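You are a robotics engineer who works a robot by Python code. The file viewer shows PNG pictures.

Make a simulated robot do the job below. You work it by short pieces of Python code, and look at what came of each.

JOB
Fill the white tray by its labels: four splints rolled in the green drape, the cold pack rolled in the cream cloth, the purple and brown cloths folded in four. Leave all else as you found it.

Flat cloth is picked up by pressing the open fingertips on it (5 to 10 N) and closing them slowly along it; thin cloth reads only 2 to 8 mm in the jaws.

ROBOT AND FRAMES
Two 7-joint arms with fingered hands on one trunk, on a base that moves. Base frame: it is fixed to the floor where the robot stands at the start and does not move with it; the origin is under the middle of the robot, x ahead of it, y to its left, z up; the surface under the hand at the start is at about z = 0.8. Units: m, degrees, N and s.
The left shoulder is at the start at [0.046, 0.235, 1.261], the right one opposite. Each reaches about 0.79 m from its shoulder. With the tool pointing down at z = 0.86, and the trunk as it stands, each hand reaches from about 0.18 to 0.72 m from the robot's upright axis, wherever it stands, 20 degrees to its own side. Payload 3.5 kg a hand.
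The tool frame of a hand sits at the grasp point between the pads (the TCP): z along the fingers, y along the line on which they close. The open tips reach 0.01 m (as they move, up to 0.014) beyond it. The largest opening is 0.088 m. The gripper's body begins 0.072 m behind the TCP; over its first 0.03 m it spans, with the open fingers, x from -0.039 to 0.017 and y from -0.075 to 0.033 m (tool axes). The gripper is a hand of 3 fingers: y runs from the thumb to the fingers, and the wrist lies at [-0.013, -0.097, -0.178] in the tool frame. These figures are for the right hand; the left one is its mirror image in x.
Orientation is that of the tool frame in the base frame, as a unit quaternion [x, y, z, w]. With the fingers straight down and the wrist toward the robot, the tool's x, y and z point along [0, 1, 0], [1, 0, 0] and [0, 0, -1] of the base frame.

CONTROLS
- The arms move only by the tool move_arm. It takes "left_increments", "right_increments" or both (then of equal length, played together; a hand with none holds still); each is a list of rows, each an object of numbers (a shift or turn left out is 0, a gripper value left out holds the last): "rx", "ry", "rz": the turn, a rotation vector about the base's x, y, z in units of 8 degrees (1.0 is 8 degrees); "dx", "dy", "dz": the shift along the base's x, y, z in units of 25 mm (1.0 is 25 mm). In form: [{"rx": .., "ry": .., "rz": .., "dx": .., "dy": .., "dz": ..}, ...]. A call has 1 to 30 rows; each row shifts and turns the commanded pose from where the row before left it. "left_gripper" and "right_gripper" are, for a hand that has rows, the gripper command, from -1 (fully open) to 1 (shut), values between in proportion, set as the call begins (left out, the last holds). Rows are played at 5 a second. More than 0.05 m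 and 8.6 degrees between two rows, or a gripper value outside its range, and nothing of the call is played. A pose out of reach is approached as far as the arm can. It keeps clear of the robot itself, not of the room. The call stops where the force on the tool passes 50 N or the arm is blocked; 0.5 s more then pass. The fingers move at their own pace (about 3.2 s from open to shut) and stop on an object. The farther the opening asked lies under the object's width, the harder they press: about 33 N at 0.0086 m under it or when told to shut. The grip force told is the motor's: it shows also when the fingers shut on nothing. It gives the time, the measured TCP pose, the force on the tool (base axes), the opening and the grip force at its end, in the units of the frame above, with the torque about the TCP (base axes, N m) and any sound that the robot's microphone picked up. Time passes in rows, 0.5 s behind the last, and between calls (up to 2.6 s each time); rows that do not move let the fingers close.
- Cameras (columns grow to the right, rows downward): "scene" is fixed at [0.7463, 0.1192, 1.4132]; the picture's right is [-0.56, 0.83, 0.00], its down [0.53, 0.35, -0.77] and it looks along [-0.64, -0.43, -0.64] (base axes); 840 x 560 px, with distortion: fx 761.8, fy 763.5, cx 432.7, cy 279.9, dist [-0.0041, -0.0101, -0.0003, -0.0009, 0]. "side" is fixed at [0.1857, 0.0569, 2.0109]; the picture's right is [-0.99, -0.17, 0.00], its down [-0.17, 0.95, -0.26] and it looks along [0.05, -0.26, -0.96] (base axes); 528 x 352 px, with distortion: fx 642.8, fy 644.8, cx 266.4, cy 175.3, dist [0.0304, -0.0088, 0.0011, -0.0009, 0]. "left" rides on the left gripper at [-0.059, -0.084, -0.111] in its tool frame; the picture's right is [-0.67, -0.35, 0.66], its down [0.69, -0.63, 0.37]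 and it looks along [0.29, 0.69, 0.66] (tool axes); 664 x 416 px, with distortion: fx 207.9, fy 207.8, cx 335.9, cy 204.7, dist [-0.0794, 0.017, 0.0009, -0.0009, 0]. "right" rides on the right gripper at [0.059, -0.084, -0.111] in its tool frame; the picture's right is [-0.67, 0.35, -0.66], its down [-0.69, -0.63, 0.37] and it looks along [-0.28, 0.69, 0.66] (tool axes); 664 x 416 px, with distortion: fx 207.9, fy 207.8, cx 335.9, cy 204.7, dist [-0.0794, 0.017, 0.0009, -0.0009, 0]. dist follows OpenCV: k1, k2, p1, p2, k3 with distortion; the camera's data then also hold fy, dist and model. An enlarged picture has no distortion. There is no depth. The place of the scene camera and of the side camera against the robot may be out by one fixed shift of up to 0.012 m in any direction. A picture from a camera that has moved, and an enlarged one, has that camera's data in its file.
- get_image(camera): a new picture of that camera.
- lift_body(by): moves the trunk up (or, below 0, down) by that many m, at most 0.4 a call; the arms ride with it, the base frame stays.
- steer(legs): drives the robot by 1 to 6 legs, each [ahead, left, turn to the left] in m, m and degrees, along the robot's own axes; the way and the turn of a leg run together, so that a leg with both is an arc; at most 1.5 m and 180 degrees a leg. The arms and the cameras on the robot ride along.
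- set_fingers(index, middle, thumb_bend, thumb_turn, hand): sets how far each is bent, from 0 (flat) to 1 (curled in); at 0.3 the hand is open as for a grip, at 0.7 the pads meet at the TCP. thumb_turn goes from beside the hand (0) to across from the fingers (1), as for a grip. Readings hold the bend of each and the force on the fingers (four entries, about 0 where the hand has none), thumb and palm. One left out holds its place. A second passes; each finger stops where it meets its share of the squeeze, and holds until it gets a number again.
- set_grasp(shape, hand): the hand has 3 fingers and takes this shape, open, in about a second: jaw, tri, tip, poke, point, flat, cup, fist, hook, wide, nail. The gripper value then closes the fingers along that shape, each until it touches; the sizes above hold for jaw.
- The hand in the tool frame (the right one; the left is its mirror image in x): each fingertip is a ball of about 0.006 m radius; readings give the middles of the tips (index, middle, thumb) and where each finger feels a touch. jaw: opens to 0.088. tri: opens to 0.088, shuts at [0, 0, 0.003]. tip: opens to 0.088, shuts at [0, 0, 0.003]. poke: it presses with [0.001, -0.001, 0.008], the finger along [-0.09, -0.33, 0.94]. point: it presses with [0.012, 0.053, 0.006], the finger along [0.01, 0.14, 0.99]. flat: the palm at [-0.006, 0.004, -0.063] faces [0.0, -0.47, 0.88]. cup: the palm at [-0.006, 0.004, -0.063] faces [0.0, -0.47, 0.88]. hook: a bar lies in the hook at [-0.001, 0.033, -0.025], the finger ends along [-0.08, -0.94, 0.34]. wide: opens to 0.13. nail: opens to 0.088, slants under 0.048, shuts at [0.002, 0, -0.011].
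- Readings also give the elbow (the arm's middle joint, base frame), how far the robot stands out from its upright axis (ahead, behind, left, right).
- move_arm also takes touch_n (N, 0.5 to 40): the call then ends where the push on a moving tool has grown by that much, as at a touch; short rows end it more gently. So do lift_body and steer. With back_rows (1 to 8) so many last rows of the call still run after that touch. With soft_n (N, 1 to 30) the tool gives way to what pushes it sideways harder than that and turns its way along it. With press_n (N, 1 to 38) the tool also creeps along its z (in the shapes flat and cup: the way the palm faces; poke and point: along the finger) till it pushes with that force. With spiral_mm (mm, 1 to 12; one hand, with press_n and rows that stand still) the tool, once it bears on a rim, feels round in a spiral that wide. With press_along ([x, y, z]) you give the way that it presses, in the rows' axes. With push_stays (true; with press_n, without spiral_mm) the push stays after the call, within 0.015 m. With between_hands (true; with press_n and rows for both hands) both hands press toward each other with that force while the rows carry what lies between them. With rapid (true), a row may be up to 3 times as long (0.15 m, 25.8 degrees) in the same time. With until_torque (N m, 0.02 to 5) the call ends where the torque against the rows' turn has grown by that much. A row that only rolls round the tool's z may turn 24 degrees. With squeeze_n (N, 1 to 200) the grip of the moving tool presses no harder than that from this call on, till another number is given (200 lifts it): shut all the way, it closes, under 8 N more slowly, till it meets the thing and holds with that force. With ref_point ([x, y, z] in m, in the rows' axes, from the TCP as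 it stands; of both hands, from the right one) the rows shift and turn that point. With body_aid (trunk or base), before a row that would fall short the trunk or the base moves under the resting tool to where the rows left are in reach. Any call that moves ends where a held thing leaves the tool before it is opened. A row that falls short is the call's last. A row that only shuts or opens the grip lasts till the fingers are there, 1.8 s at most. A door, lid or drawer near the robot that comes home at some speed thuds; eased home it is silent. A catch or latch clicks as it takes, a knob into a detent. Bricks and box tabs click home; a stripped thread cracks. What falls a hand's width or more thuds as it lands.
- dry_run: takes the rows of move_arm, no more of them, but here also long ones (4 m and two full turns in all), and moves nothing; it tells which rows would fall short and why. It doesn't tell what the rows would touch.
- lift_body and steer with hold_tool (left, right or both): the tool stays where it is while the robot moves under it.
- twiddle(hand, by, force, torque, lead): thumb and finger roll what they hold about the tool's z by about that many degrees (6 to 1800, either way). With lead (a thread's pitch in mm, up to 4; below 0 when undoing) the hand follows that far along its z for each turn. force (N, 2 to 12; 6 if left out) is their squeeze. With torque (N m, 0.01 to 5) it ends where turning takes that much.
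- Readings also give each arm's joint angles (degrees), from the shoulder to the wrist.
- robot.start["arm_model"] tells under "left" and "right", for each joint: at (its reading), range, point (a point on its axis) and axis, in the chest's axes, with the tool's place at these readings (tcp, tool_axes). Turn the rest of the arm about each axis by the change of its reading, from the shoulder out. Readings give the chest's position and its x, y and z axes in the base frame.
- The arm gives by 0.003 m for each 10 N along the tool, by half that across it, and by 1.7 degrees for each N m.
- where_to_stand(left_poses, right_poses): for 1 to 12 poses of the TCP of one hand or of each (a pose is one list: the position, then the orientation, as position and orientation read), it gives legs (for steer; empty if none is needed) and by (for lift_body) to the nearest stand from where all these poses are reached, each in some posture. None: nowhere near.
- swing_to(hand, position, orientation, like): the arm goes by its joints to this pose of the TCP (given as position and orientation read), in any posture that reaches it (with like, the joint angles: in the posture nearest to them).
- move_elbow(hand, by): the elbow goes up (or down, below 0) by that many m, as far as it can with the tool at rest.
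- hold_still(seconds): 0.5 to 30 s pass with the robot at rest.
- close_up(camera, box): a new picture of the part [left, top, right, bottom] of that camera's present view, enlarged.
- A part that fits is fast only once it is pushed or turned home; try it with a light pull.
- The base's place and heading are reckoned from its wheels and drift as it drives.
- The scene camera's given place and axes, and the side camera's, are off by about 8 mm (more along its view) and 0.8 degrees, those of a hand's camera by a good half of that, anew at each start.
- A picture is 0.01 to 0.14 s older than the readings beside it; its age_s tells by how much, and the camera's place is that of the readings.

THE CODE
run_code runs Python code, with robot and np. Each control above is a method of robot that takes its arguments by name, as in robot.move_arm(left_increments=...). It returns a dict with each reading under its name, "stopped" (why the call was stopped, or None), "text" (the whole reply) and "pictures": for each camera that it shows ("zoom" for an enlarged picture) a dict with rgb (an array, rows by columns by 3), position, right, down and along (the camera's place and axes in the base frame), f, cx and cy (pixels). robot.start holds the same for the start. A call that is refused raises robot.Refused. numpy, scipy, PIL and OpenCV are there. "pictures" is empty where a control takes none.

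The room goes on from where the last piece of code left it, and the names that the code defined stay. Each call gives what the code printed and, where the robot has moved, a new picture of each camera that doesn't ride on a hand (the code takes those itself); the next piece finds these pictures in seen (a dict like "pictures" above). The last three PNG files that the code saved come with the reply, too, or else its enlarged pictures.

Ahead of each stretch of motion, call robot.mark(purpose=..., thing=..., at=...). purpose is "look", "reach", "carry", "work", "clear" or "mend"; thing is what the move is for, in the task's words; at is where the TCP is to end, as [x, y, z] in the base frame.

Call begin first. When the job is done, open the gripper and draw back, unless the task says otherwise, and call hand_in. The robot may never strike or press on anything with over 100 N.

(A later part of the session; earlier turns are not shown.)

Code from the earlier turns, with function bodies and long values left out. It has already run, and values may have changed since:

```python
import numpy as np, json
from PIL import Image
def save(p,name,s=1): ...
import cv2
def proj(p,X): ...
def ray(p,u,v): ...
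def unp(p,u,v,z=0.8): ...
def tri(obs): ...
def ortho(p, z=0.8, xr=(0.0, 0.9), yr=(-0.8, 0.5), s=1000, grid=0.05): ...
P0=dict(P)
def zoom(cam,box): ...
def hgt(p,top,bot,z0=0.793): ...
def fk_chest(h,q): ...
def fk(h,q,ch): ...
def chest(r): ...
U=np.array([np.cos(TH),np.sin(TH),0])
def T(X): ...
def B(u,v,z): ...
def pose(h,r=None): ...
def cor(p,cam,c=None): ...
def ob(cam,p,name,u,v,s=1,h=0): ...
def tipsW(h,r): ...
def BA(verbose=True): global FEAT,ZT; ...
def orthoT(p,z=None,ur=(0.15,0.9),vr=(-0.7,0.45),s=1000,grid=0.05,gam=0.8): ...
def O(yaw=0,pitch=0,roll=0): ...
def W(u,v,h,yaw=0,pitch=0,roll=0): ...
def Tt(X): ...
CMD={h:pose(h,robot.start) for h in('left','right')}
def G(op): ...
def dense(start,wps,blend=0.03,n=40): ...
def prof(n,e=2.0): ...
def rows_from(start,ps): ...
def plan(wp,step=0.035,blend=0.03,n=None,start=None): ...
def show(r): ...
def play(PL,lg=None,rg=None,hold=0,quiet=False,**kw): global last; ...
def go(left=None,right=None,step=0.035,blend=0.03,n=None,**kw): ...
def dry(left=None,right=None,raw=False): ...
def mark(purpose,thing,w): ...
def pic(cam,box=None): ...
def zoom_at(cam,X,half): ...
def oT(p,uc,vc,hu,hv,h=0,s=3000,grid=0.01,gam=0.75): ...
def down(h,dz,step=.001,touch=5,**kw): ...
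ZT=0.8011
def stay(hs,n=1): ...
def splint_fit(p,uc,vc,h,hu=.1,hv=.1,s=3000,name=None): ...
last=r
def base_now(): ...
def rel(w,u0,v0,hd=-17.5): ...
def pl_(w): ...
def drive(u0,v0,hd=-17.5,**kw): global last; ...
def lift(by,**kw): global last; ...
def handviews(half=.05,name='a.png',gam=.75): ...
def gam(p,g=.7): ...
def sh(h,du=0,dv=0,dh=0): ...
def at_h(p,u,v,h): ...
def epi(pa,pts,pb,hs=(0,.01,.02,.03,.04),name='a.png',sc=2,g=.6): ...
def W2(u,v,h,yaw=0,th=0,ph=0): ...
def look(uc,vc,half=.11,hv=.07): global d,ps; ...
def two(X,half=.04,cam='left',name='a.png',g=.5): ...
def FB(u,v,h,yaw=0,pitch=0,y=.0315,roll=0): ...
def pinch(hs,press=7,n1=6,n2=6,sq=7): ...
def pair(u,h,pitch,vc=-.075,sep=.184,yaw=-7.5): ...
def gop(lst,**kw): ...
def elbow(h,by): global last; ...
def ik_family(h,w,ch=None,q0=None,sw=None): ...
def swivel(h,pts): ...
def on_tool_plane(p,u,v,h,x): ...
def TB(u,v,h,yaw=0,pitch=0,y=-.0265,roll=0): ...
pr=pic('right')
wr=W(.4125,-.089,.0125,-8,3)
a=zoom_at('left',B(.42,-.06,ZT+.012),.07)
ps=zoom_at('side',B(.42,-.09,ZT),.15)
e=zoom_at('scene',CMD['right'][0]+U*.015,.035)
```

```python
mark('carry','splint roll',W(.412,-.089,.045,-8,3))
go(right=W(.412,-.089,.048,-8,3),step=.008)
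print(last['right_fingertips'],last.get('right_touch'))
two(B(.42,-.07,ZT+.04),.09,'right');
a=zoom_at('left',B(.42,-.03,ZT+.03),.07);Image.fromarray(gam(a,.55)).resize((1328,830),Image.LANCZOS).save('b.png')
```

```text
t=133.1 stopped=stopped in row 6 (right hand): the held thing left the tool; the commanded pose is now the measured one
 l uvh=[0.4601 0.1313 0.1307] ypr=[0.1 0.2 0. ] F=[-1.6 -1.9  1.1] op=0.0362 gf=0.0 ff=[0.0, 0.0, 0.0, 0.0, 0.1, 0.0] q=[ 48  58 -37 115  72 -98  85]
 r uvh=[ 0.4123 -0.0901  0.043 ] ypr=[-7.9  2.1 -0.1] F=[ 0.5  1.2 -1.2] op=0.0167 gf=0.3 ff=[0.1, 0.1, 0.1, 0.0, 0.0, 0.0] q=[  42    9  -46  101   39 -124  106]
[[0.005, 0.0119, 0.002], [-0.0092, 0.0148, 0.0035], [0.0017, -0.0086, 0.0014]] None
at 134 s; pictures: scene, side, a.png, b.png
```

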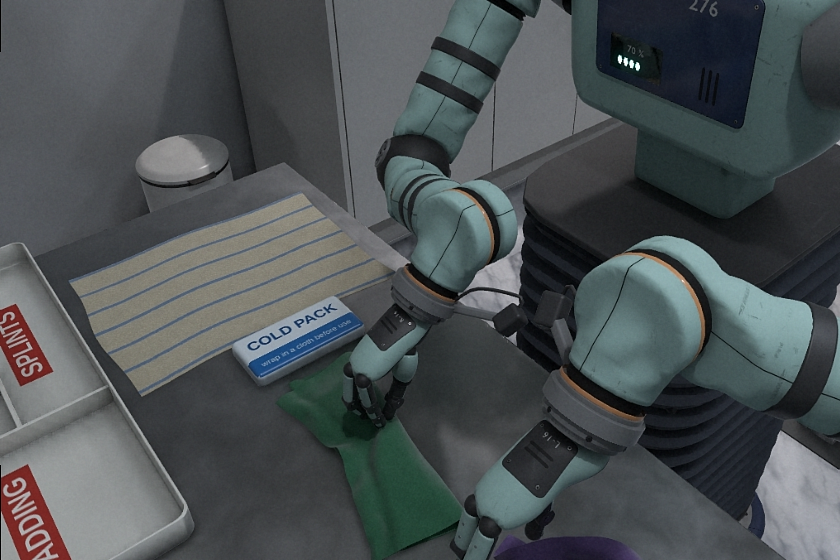

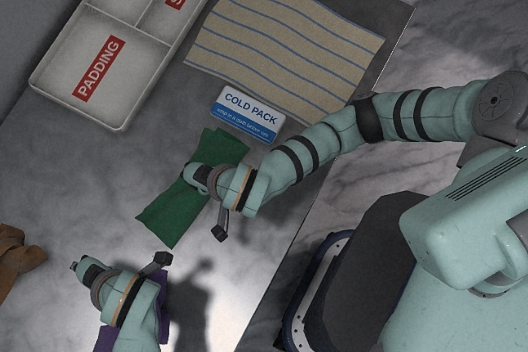

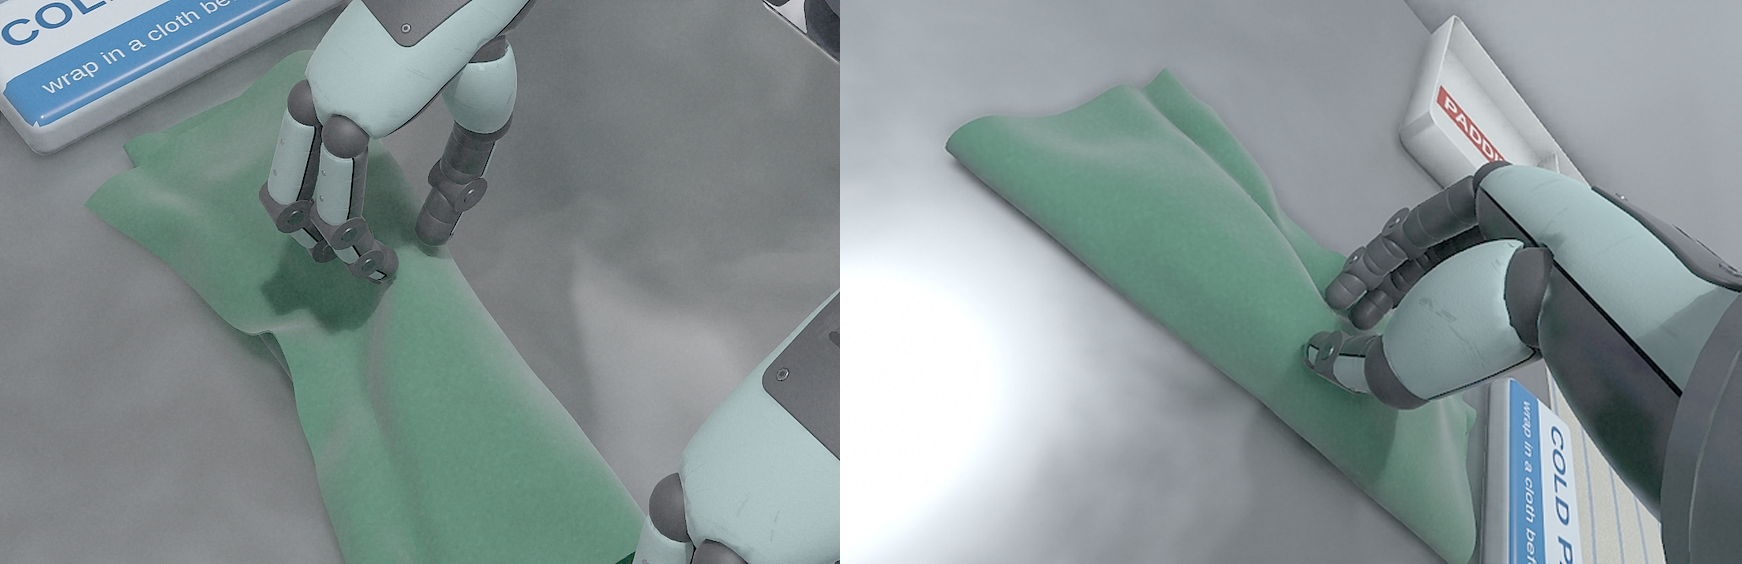

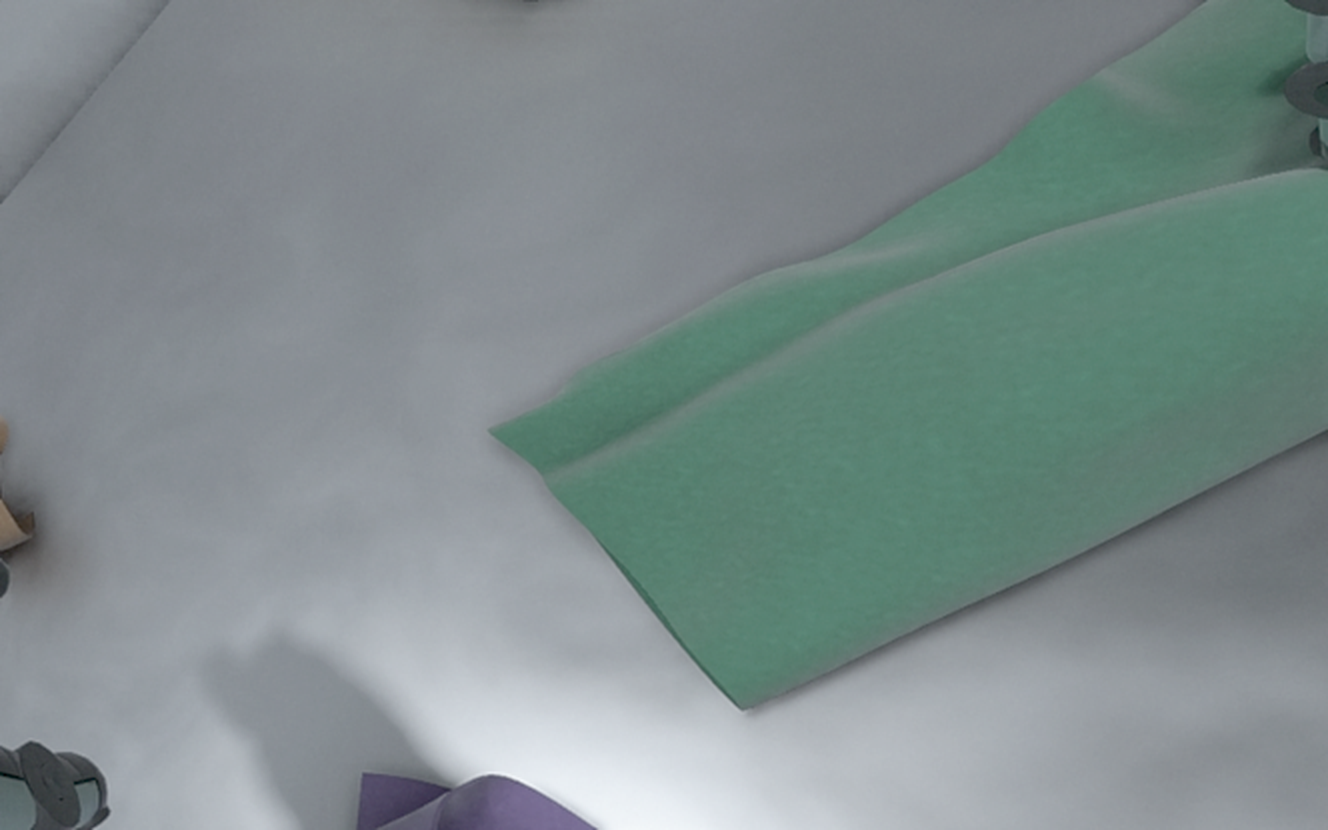

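```python
ps=zoom_at('side',B(.42,-.09,ZT),.15);Image.fromarray(oT(ps,.42,-.09,.08,.16,0.008,s=3500,grid=.01,gam=.55)).save('b.png')
e=zoom_at('scene',B(.435,-.09,ZT+.012),.05);Image.fromarray(gam(e,.5)).resize((1260,846),Image.LANCZOS).save('c.png')
a=zoom_at('left',B(.43,-.04,ZT+.01),.085)
epi(e,[(100,120),(200,220),(250,260),(300,330),(330,430),(350,540),(440,330),(440,450),(640,300),(720,420)],a,hs=(0,.01,.02,.03),name='a.png',sc=2,g=.5)
```

```text
0 [[0.456, -0.169], [0.459, -0.161], [0.463, -0.153], [0.466, -0.145]]
1 [[0.454, -0.137], [0.457, -0.129], [0.461, -0.121], [0.465, -0.114]]
2 [[0.452, -0.123], [0.455, -0.115], [0.459, -0.108], [0.463, -0.101]]
3 [[0.453, -0.104], [0.457, -0.096], [0.461, -0.089], [0.464, -0.082]]
4 [[0.461, -0.082], [0.465, -0.075], [0.468, -0.068], [0.472, -0.062]]
5 [[0.471, -0.061], [0.475, -0.054], [0.478, -0.048], [0.481, -0.041]]
6 [[0.434, -0.088], [0.438, -0.081], [0.442, -0.074], [0.445, -0.067]]
7 [[0.449, -0.066], [0.452, -0.06], [0.456, -0.053], [0.46, -0.047]]
8 [[0.402, -0.07], [0.406, -0.063], [0.411, -0.057], [0.415, -0.05]]
9 [[0.407, -0.04], [0.411, -0.034], [0.415, -0.028], [0.42, -0.022]]
at 134 s; pictures: b.png, c.png, a.png
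```

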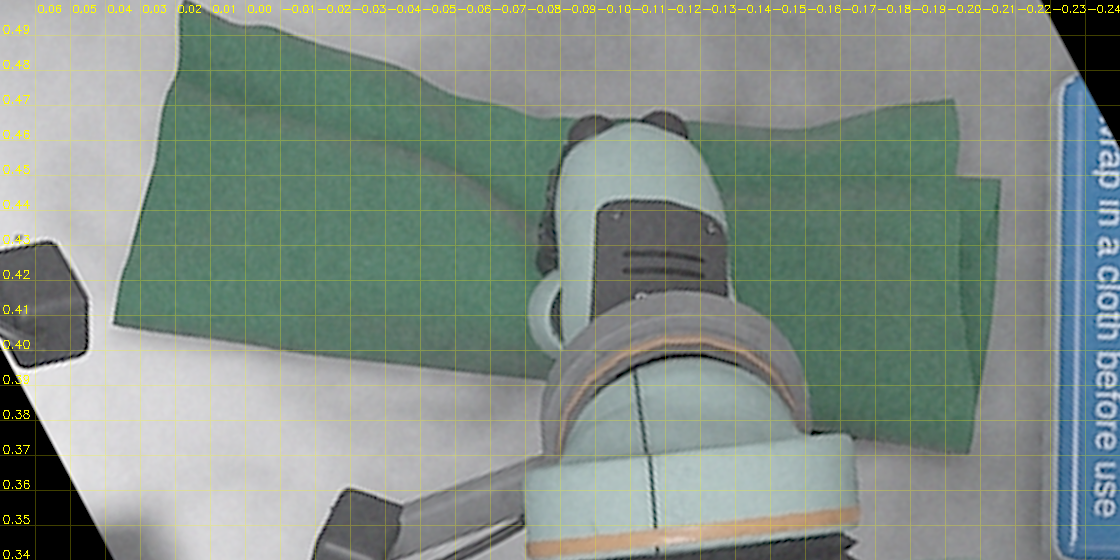

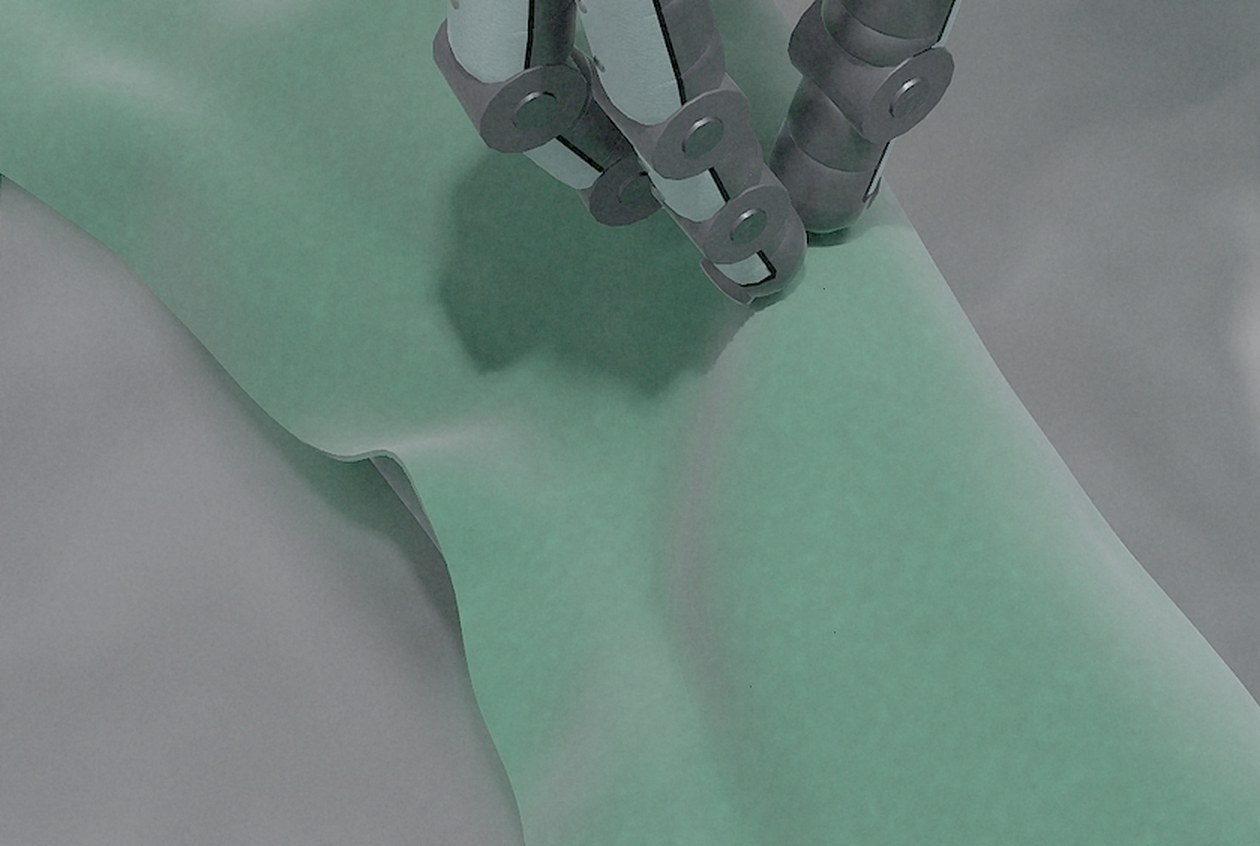

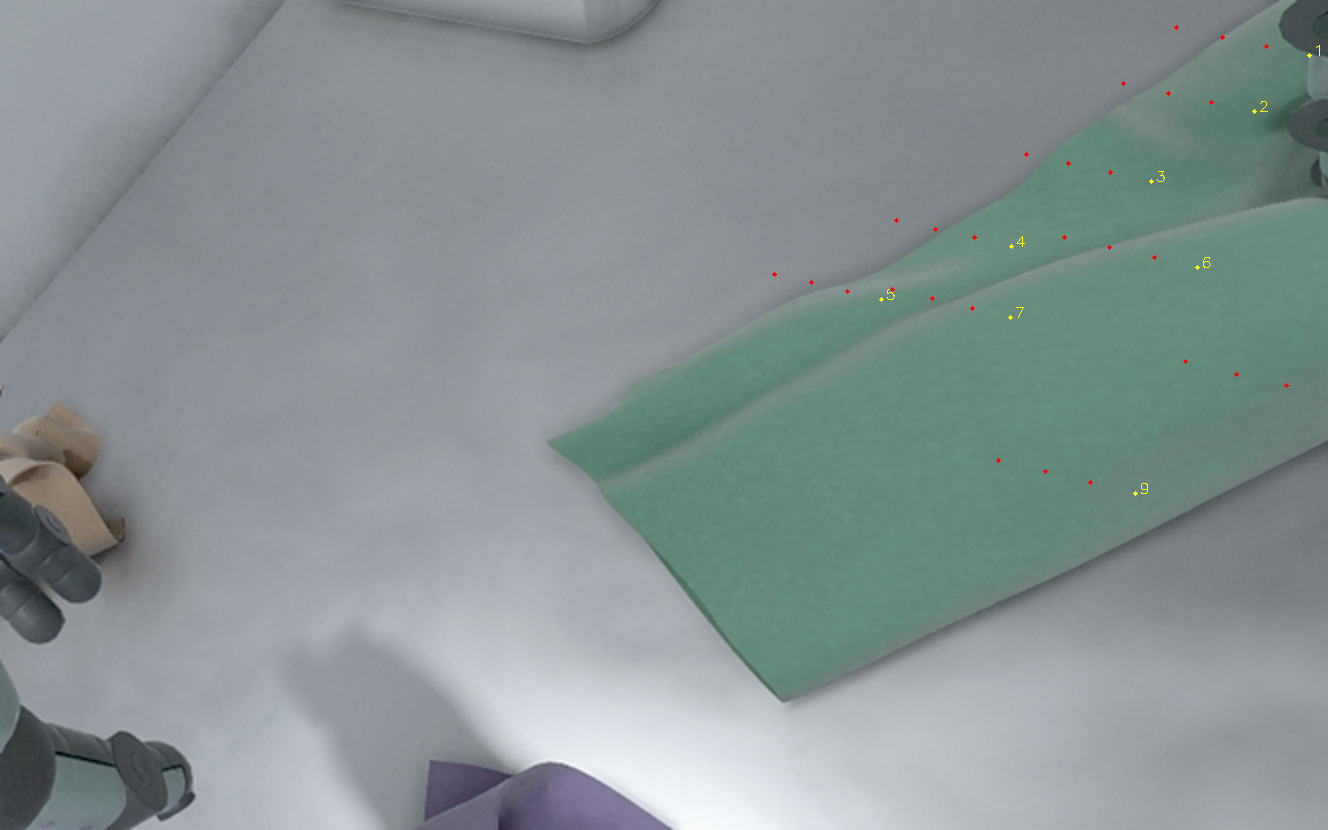

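```python
def FBr(u,v,h,yaw=0,pitch=0,y=.0495): return FB(u,v,h,yaw,pitch,y)
mark('mend','splint roll',W(.416,-.088,.0105,-8))
go(right=FBr(.424,-.092,.046,-8),rg=-1,n=9,quiet=True)
go(right=[FBr(.428,-.0925,.034,-8),FBr(.446,-.095,.0235,-8),FBr(.459,-.097,.021,-8),FBr(.4665,-.098,.014,-8),FBr(.467,-.098,.0085,-8)],step=.009,blend=.005)
print(last['right_fingertips'],Tt(tipsW('right',last)).round(4))
two(B(.43,-.08,ZT+.012),.07,'right');
```

```text
t=138.0 stopped=None
 l uvh=[0.4601 0.1313 0.1305] ypr=[0.1 0.2 0. ] F=[-1.4 -1.6  1. ] op=0.0362 gf=0.1 ff=[0.0, 0.0, 0.0, 0.0, 0.1, 0.0] q=[ 48  58 -37 115  71 -98  85]
 r uvh=[ 0.4186 -0.091   0.0114] ypr=[-7.9  0.4 -0.1] F=[-0.8 -0.1 -0.6] op=0.0829 gf=0.0 ff=[0.1, 0.1, 0.0, 0.1, 0.0, 0.1] q=[  43   10  -48   96   37 -116  104]
[[0.0052, 0.0493, 0.0018], [-0.009, 0.0499, 0.0023], [-0.0007, -0.0497, 0.001]] [[ 0.4682 -0.0927  0.0099]
 [ 0.4668 -0.1068  0.0094]
 [ 0.3693 -0.0849  0.0101]]
at 138 s; pictures: scene, side, a.png
```

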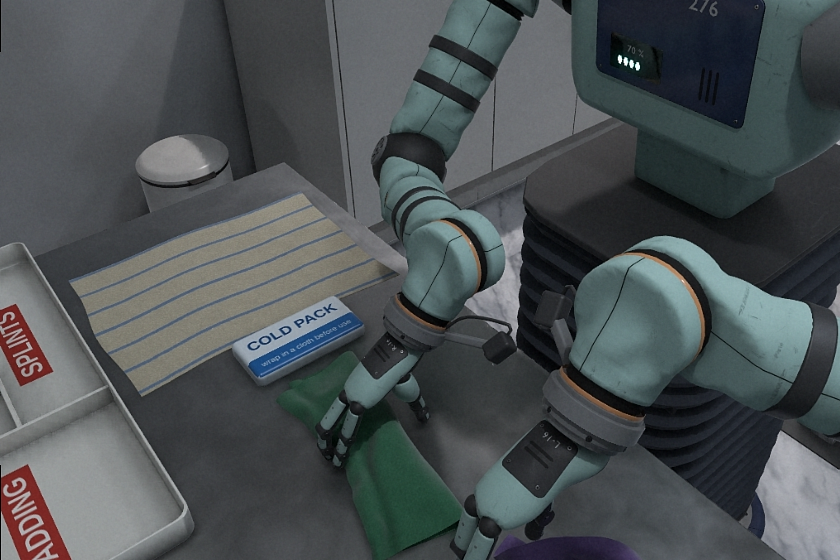

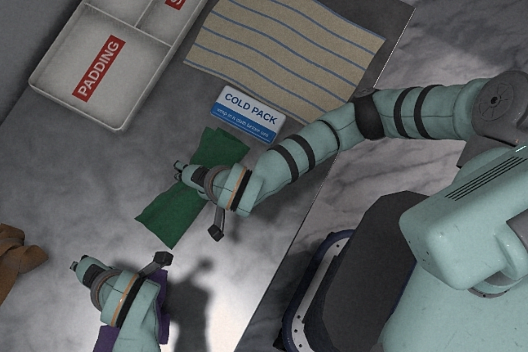

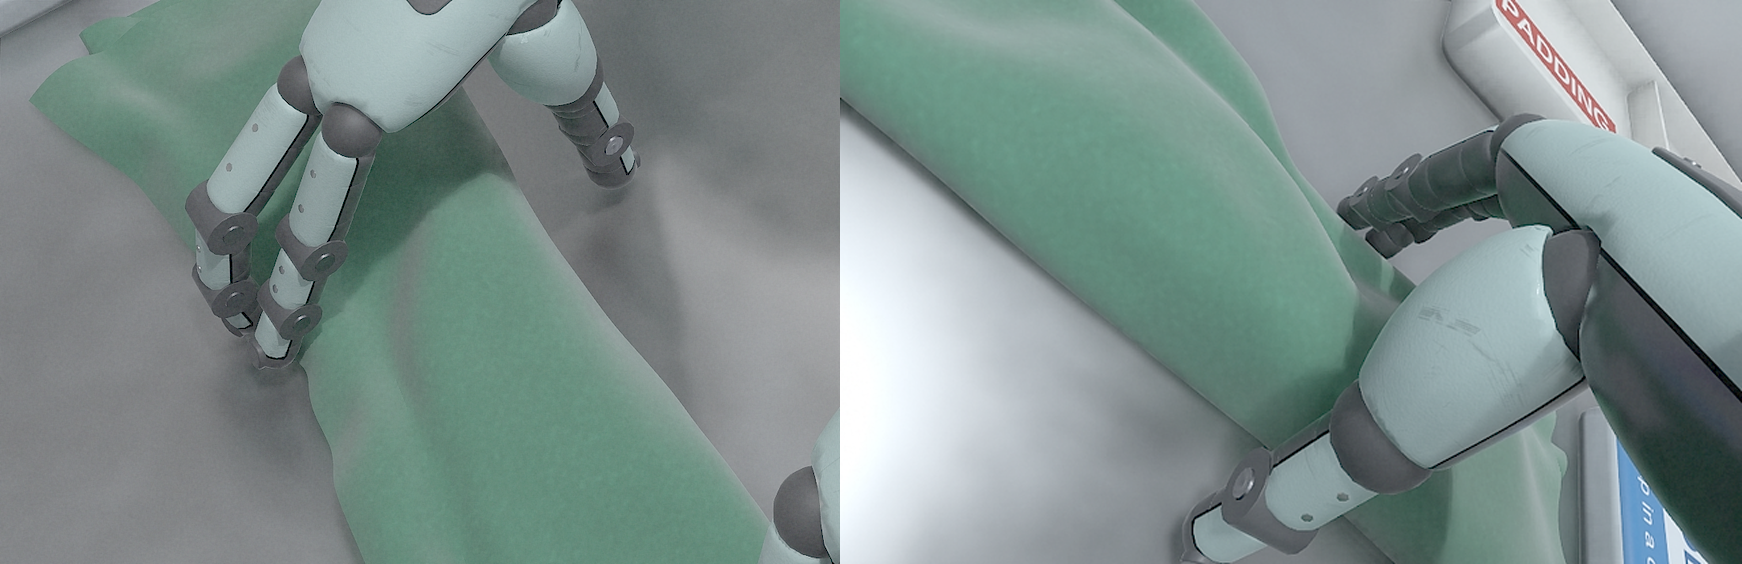

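```python
mark('mend','splint roll',W(.4225,-.0915,.0098,-8))
go(right=W(.4225,-.0915,.0098,-8),n=2,quiet=True)
play(stay(['right'],8),rg=1,squeeze_n=11)
print(last['right_fingertips'],last.get('right_touch'),Tt(tipsW('right',last)).round(4))
two(B(.43,-.08,ZT+.012),.07,'right');
```

```text
t=142.5 stopped=None
 l uvh=[0.4601 0.1313 0.1305] ypr=[0.1 0.2 0. ] F=[-1.4 -1.6  1. ] op=0.0362 gf=0.0 ff=[0.0, 0.0, 0.0, 0.1, 0.0, 0.0] q=[ 48  58 -37 115  71 -98  85]
 r uvh=[ 0.4223 -0.091   0.0104] ypr=[-7.9  0.   0.3] F=[-0.6 -0.5  1.5] op=0.0591 gf=11.1 ff=[0.4, 0.1, 0.0, 0.1, 0.6, 0.1] q=[  43   10  -48   95   38 -115  104]
[[0.0047, 0.036, 0.004], [-0.0088, 0.0371, 0.0032], [0.0, -0.0353, 0.0032]] [[0.0055, 0.0309, 0.004], None, [-0.0001, -0.0287, 0.0034]] [[ 0.4586 -0.0913  0.0064]
 [ 0.4579 -0.1048  0.0072]
 [ 0.3874 -0.0861  0.0072]]
at 143 s; pictures: scene, side, a.png
```

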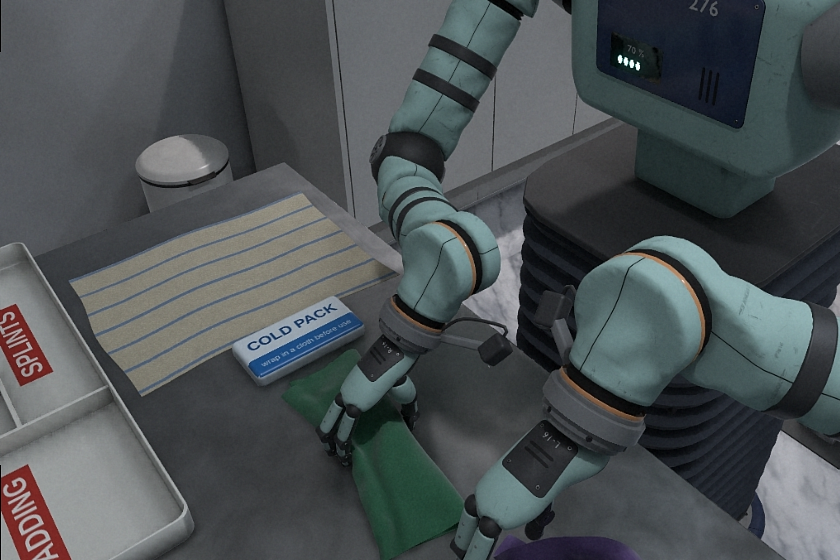

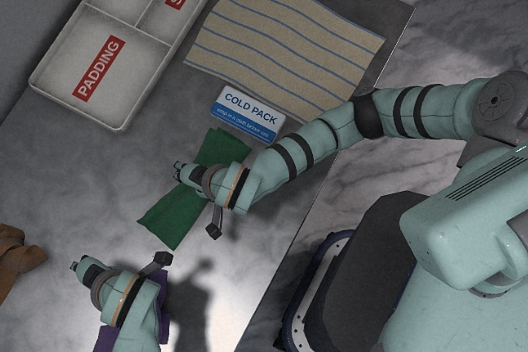

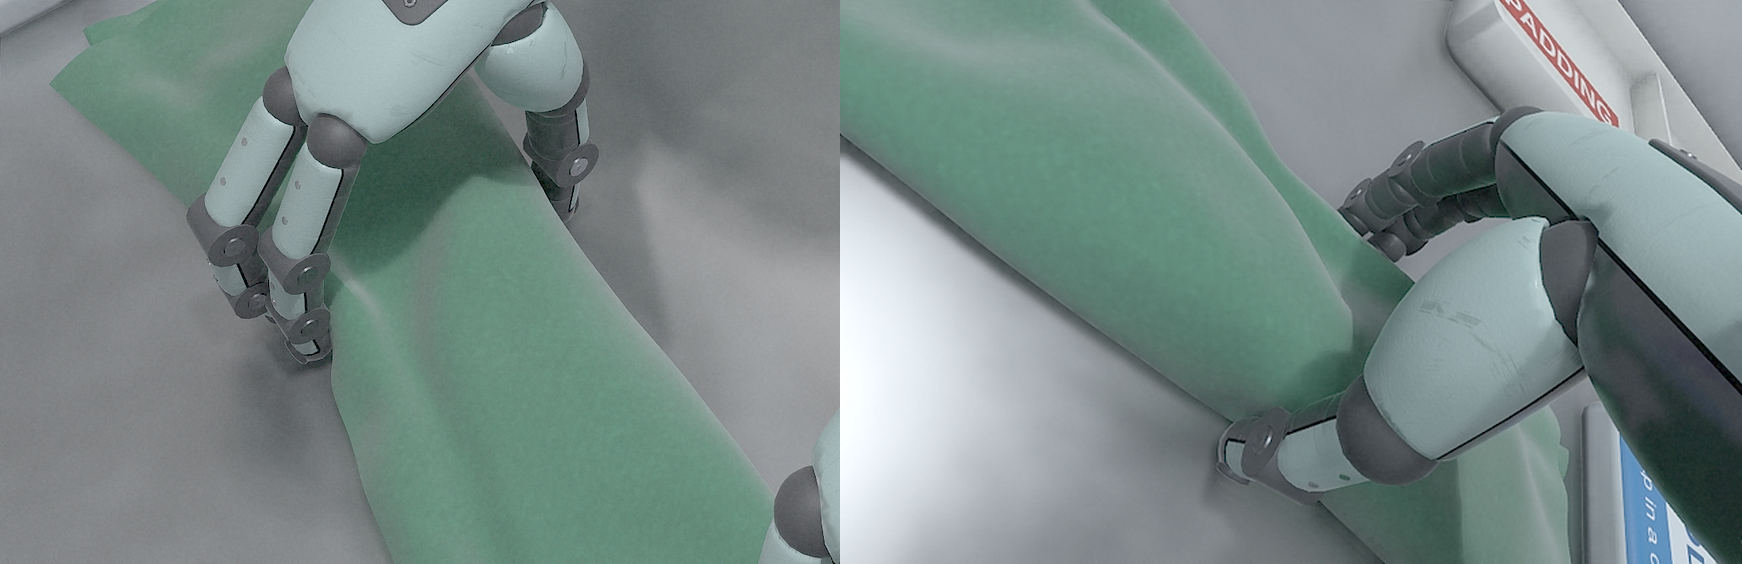

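```python
mark('carry','splint roll',W(.4225,-.0915,.04,-8))
go(right=W(.4225,-.0915,.04,-8),step=.007,hold=2)
print(last['right_fingertips'],last.get('right_touch'))
two(B(.43,-.08,ZT+.04),.09,'right');
a=zoom_at('left',B(.42,-.03,ZT+.035),.07);Image.fromarray(gam(a,.55)).resize((1328,830),Image.LANCZOS).save('b.png')
```

```text
t=144.3 stopped=None
 l uvh=[0.4602 0.1314 0.1305] ypr=[0.1 0.2 0. ] F=[-1.  -1.8  0.6] op=0.0362 gf=0.0 ff=[0.1, 0.1, 0.0, 0.0, 0.1, 0.0] q=[ 48  58 -37 115  72 -98  85]
 r uvh=[ 0.4225 -0.0918  0.0395] ypr=[-8.4 -0.4 -0.3] F=[-1.5 -0.6 -2.9] op=0.0508 gf=11.4 ff=[5.9, 4.2, 0.1, 0.1, 5.5, 0.0] q=[  44    8  -44   98   42 -123  105]
[[0.0048, 0.032, 0.0037], [-0.0086, 0.0334, 0.0032], [-0.0003, -0.0303, 0.0024]] [[0.0078, 0.0338, 0.0091], [-0.0109, 0.034, 0.0097], [-0.0003, -0.0258, 0.0029]]
at 144 s; pictures: scene, side, a.png, b.png
```

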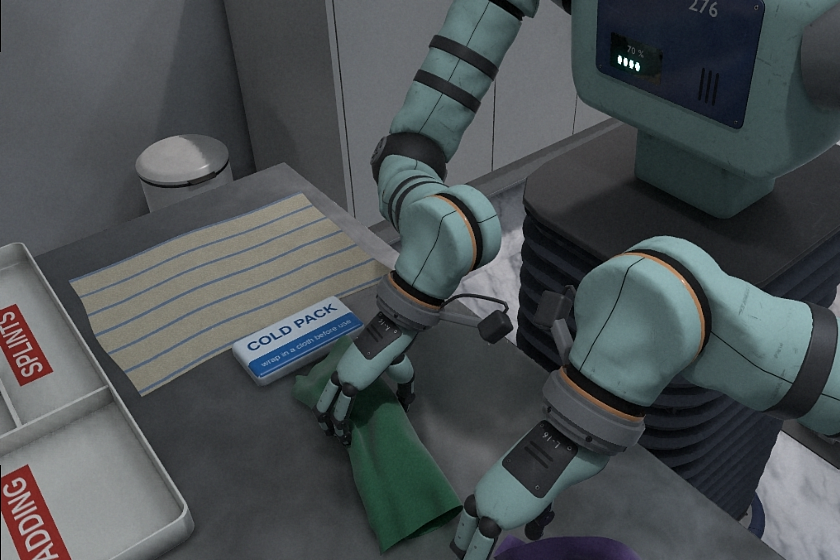

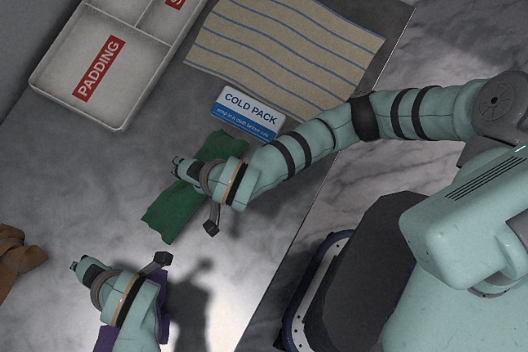

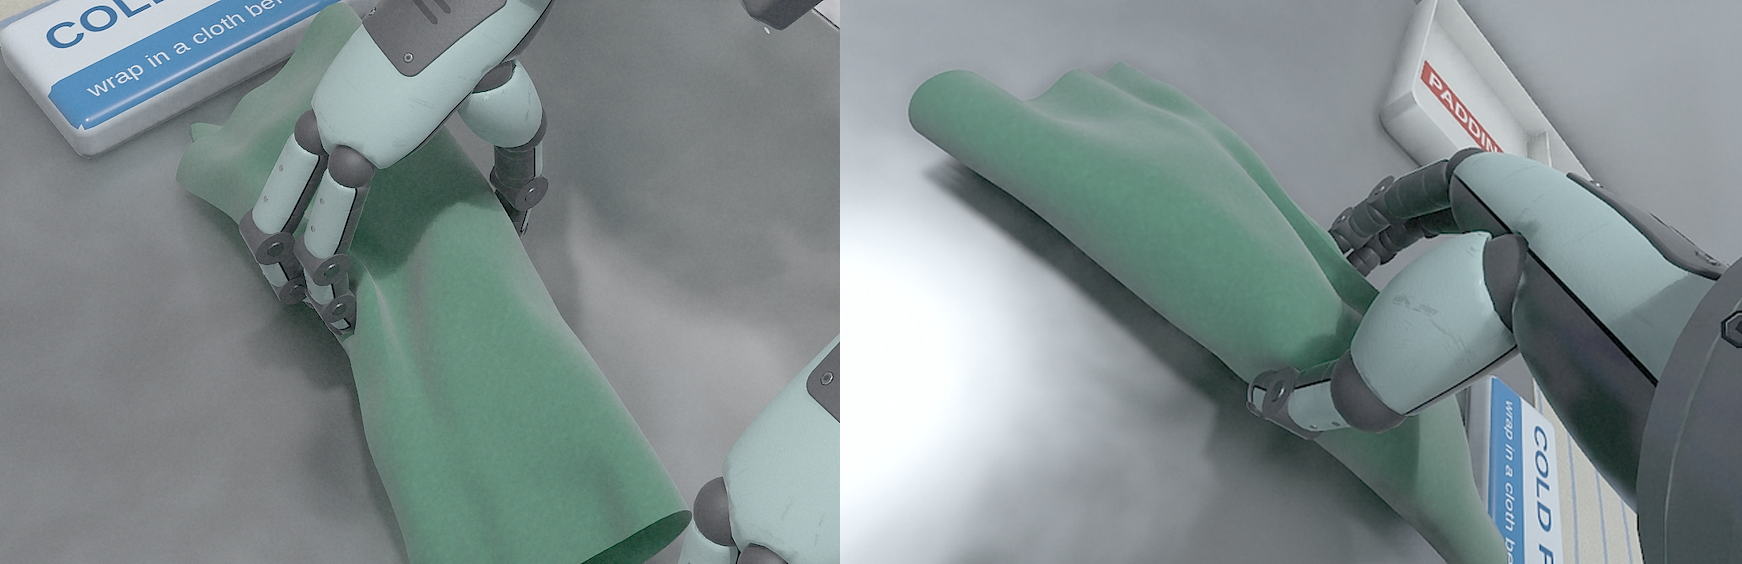

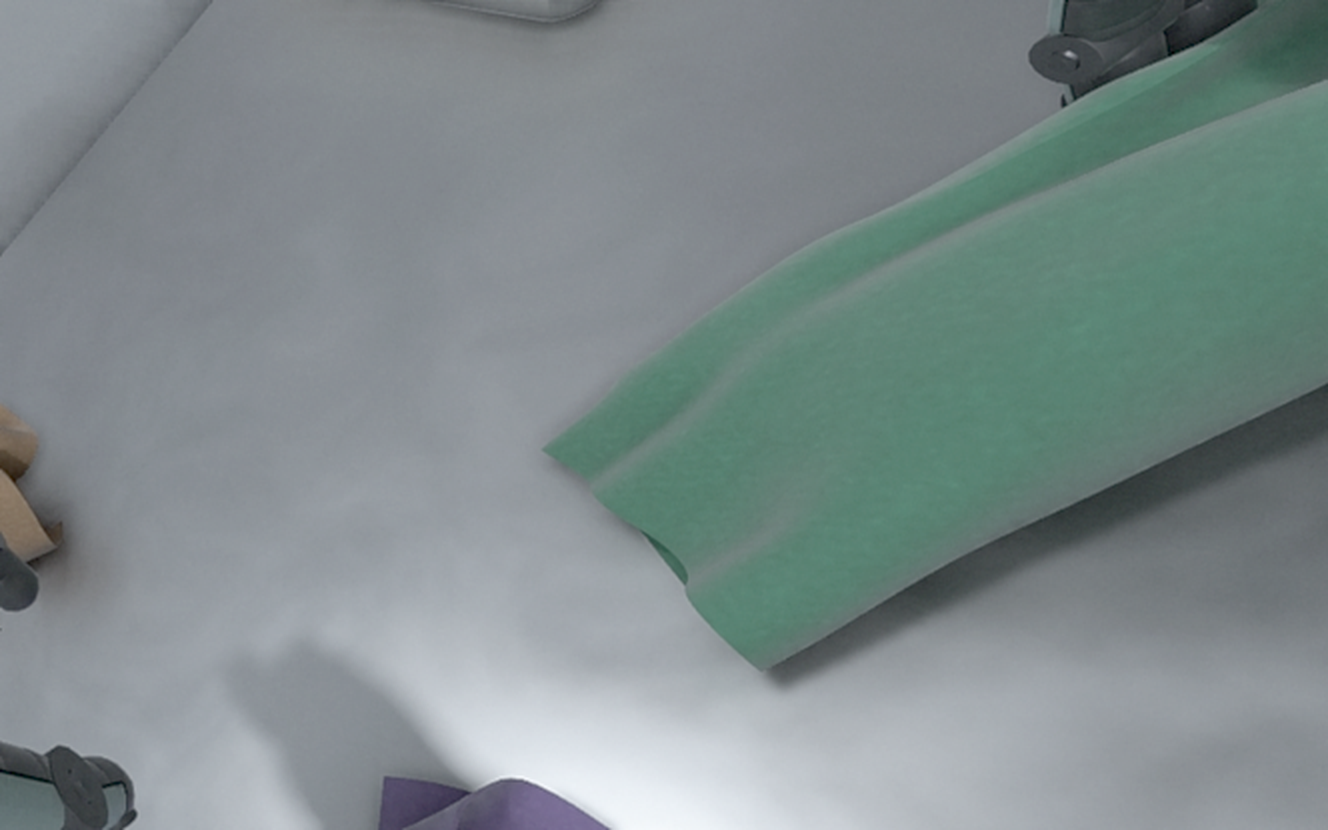

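```python
r=robot.hold_still(seconds=1.5);last=r;show(r);print(r['right_fingertips'],r.get('right_touch'),r.get('right_mean force'))
a=zoom_at('right',CMD['right'][0],.04);e=zoom_at('scene',CMD['right'][0]+U*.03,.03)
Image.fromarray(np.hstack([gam(e,.45),cv2.resize(gam(a,.5),(902,564))])).save('a.png')
# tray geometry
sd=cor(P0['side'],'side');sc=cor(P0['scene'],'scene')
t1=zoom_at('scene',B(.65,-.36,ZT+.02),.07);t2=zoom_at('side',B(.67,-.33,ZT+.02),.09)
Image.fromarray(np.hstack([gam(t1,.7),cv2.resize(gam(t2,.7),(841,564),interpolation=cv2.INTER_CUBIC)])).save('b.png')
for u0 in(-.06,-.03):
  for th in (0,12):
    print(u0,th);dry(right=[rel(W(.58,-.485,.08,-2,th),u0,-.42),rel(W(.66,-.485,.07,-2,th),u0,-.42),rel(W(.66,-.485,.02,-2,th),u0,-.42)])
```

```text
t=145.8 stopped=None
 l uvh=[0.4602 0.1314 0.1304] ypr=[0.1 0.2 0. ] F=[-1.1 -1.6  0.5] op=0.0362 gf=0.1 ff=[0.1, 0.1, 0.0, 0.0, 0.0, 0.1] q=[ 48  58 -37 115  72 -98  85]
 r uvh=[ 0.4225 -0.0918  0.0394] ypr=[-8.4 -0.4 -0.3] F=[-1.4 -0.6 -2.9] op=0.0508 gf=10.6 ff=[6.0, 4.3, 0.1, 0.0, 5.4, 0.0] q=[  44    9  -44   98   42 -123  105]
[[0.0048, 0.032, 0.0037], [-0.0086, 0.0334, 0.0032], [-0.0003, -0.0303, 0.0024]] [[0.0089, 0.034, 0.0096], [-0.0104, 0.0343, 0.0096], [0.0002, -0.026, 0.003]] [-1.47, -0.17, -2.87]
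-0.06 0
right hand would fall short: row 3 (row 3: the arm is stretched; short by 0.04 m and 0.0 degrees; the last pose is in reach with the trunk moved by -0.1 m; with body_aid the robot looks for a place from which the rows are in reach)
right fingertips at the last pose, as now bent (base frame): [[0.61, -0.356, 0.817], [0.607, -0.37, 0.818], [0.55, -0.34, 0.819]]
-0.06 12
every row is in reach
right fingertips at the last pose, as now bent (base frame): [[0.61, -0.356, 0.824], [0.607, -0.37, 0.825], [0.551, -0.34, 0.813]]
-0.03 0
every row is in reach
right fingertips at the last pose, as now bent (base frame): [[0.581, -0.347, 0.817], [0.578, -0.361, 0.818], [0.521, -0.331, 0.819]]
-0.03 12
every row is in reach
right fingertips at the last pose, as now bent (base frame): [[0.581, -0.347, 0.824], [0.578, -0.36, 0.825], [0.522, -0.331, 0.813]]
at 146 s; pictures: scene, side, a.png, b.png
```

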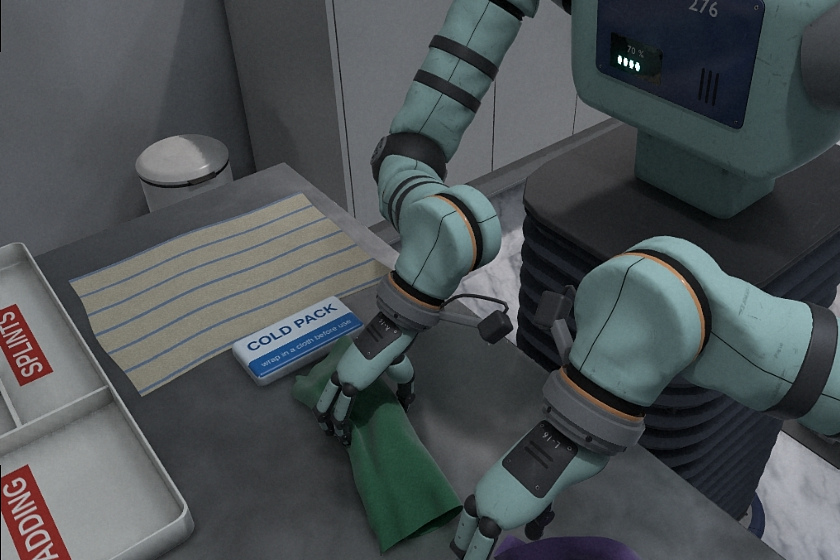

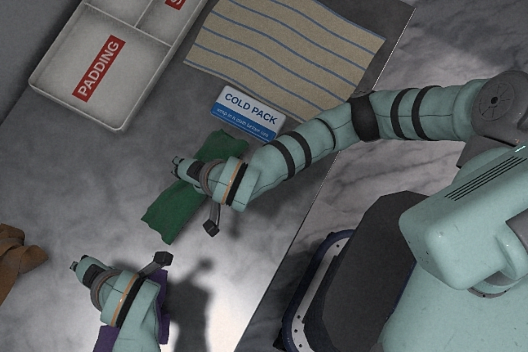

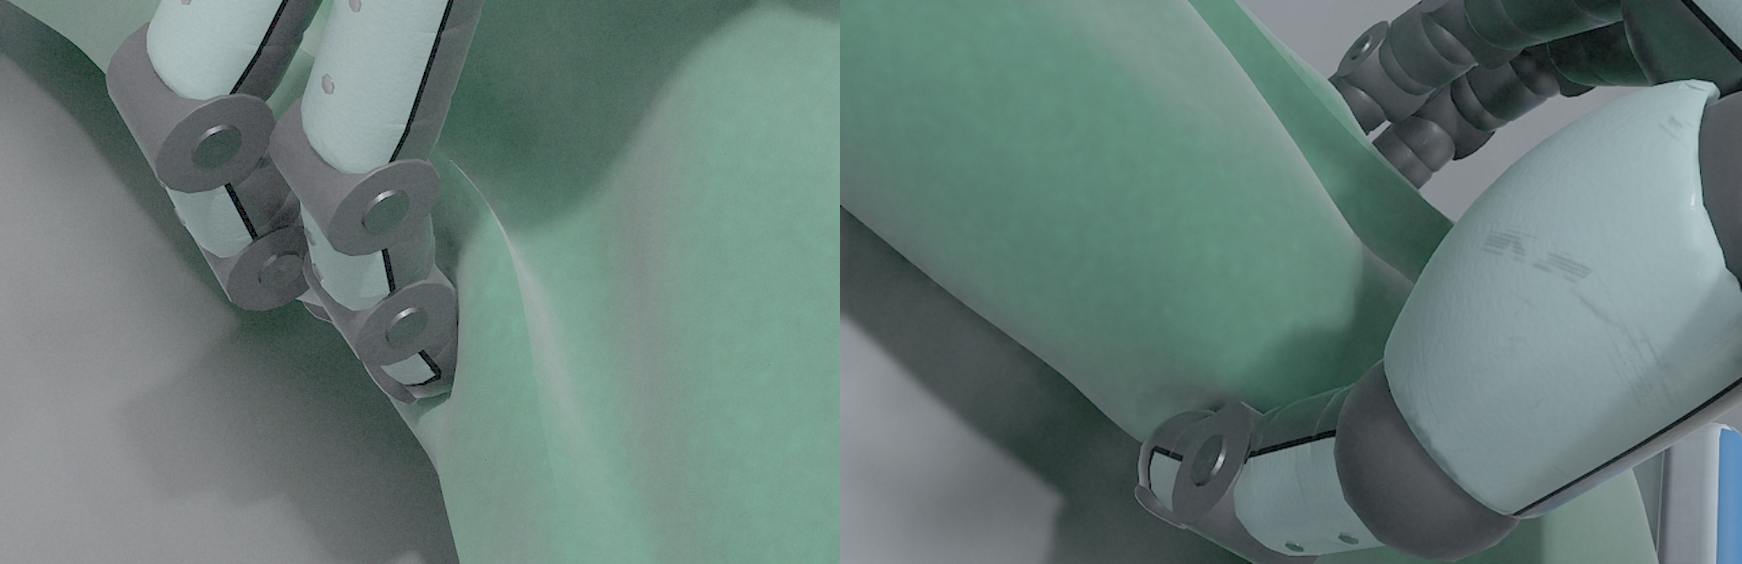

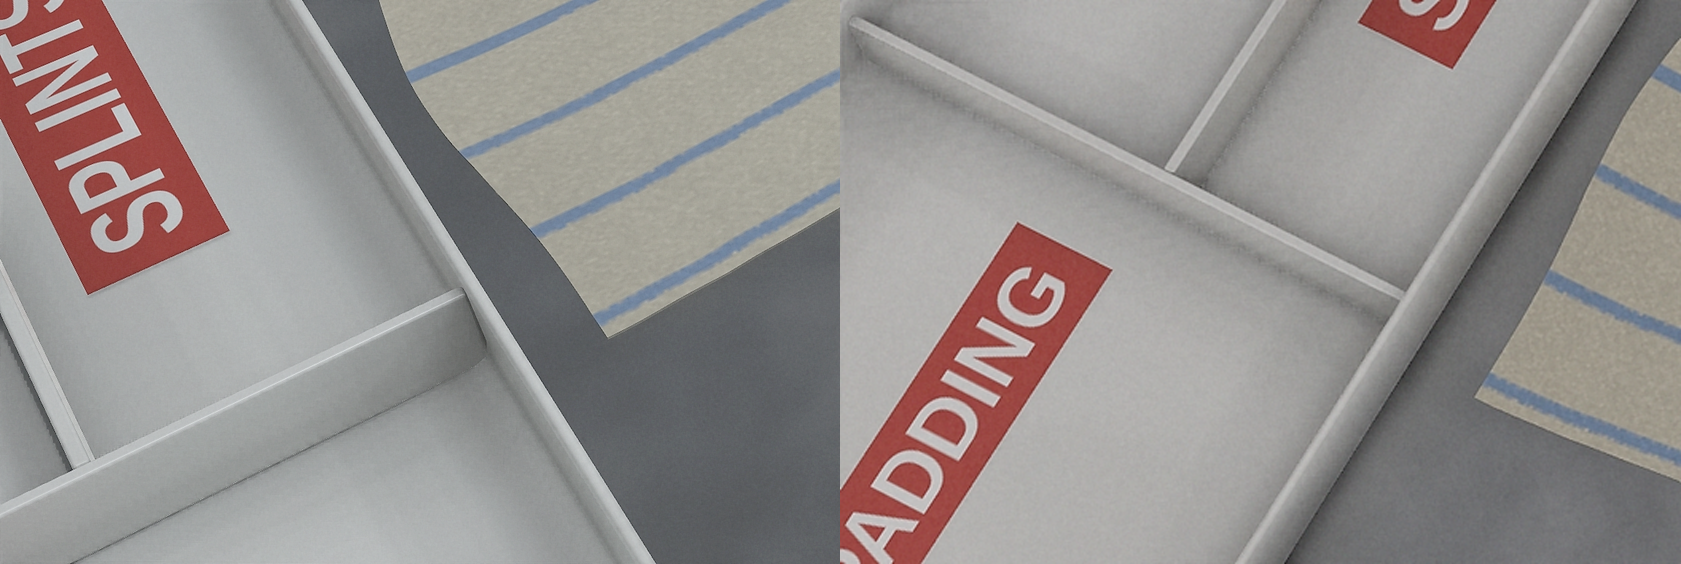

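```python
k=528/841
for A_,B_ in [((84,465),(330*k,170*k)),((461,291),(561*k,297*k)),((87,295),(1452-840,69)),]:
    if B_[0]>528: B_=(B_[0]*k,B_[1]*k)
    X,e_=tri([(t1,*A_),(t2,*B_)]);print(Tt(X).round(4),e_)
for q in [(300,0),(470,280),(645,555)]: print('front rim',at_h(t1,*q,.032).round(4))
print('right end',at_h(sc,18,245,.032),at_h(sc,25,250,.032))
print('far rim',at_h(t2,12*k,22*k,.032))
```

```text
[ 0.6971 -0.3195  0.025 ] [0.0007 0.0007]
[ 0.6086 -0.3144  0.0278] [0.0009 0.0009]
[ 0.6699 -0.4229 -0.026 ] [0.0138 0.0138]
front rim [ 0.6036 -0.442   0.032 ]
front rim [ 0.6053 -0.3111  0.032 ]
front rim [ 0.6053 -0.203   0.032 ]
right end [ 0.60940699 -0.6278767   0.032     ] [ 0.60549945 -0.61064336  0.032     ]
far rim [ 0.81154123 -0.31451896  0.032     ]
at 146 s; pictures: none, as the robot has not moved
```

```python
mark('carry','splint roll',W(.651,-.478,.036,-1))
go(right=W(.46,-.11,.078,-2),step=.016,quiet=True)
drive(-.03,-.42)
print(last['right_fingertips'],last.get('right_touch'))
pl=pic('left');pr=pic('right')
Image.fromarray(np.vstack([oT(pl,.66,-.38,.2,.32,0.003,s=1700,grid=.02),oT(pr,.66,-.38,.2,.32,0.003,s=1700,grid=.02)])).save('a.png')
e=zoom_at('scene',CMD['right'][0],.11);Image.fromarray(gam(e,.55)).save('b.png')
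```

```text
t=159.1 stopped=None
 l uvh=[ 0.4889 -0.1957  0.1299] ypr=[ 0.3  0.1 -0.1] F=[-4.2 -3.6  0.3] op=0.0362 gf=0.1 ff=[0.0, 0.0, 0.0, 0.0, 0.0, 0.0] q=[ 48  58 -37 115  72 -98  86]
 r uvh=[ 0.4897 -0.437   0.0776] ypr=[-1.8  0.3 -0.1] F=[ 0.3 -0.5 -0.6] op=0.0505 gf=10.6 ff=[6.0, 4.3, 0.1, 0.0, 6.0, 0.1] q=[  51   15  -41   98   49 -117   96]
base [-0.032 -0.425  0.   ] -17.8 [0.58, 0.26, 0.53, 0.32]
[[0.0048, 0.032, 0.0037], [-0.0086, 0.0334, 0.0032], [-0.0003, -0.0303, 0.0024]] [[0.008, 0.0337, 0.01], [-0.0112, 0.0336, 0.0097], [0.0002, -0.0256, 0.0029]]
at 160 s; pictures: scene, side, a.png, b.png
```

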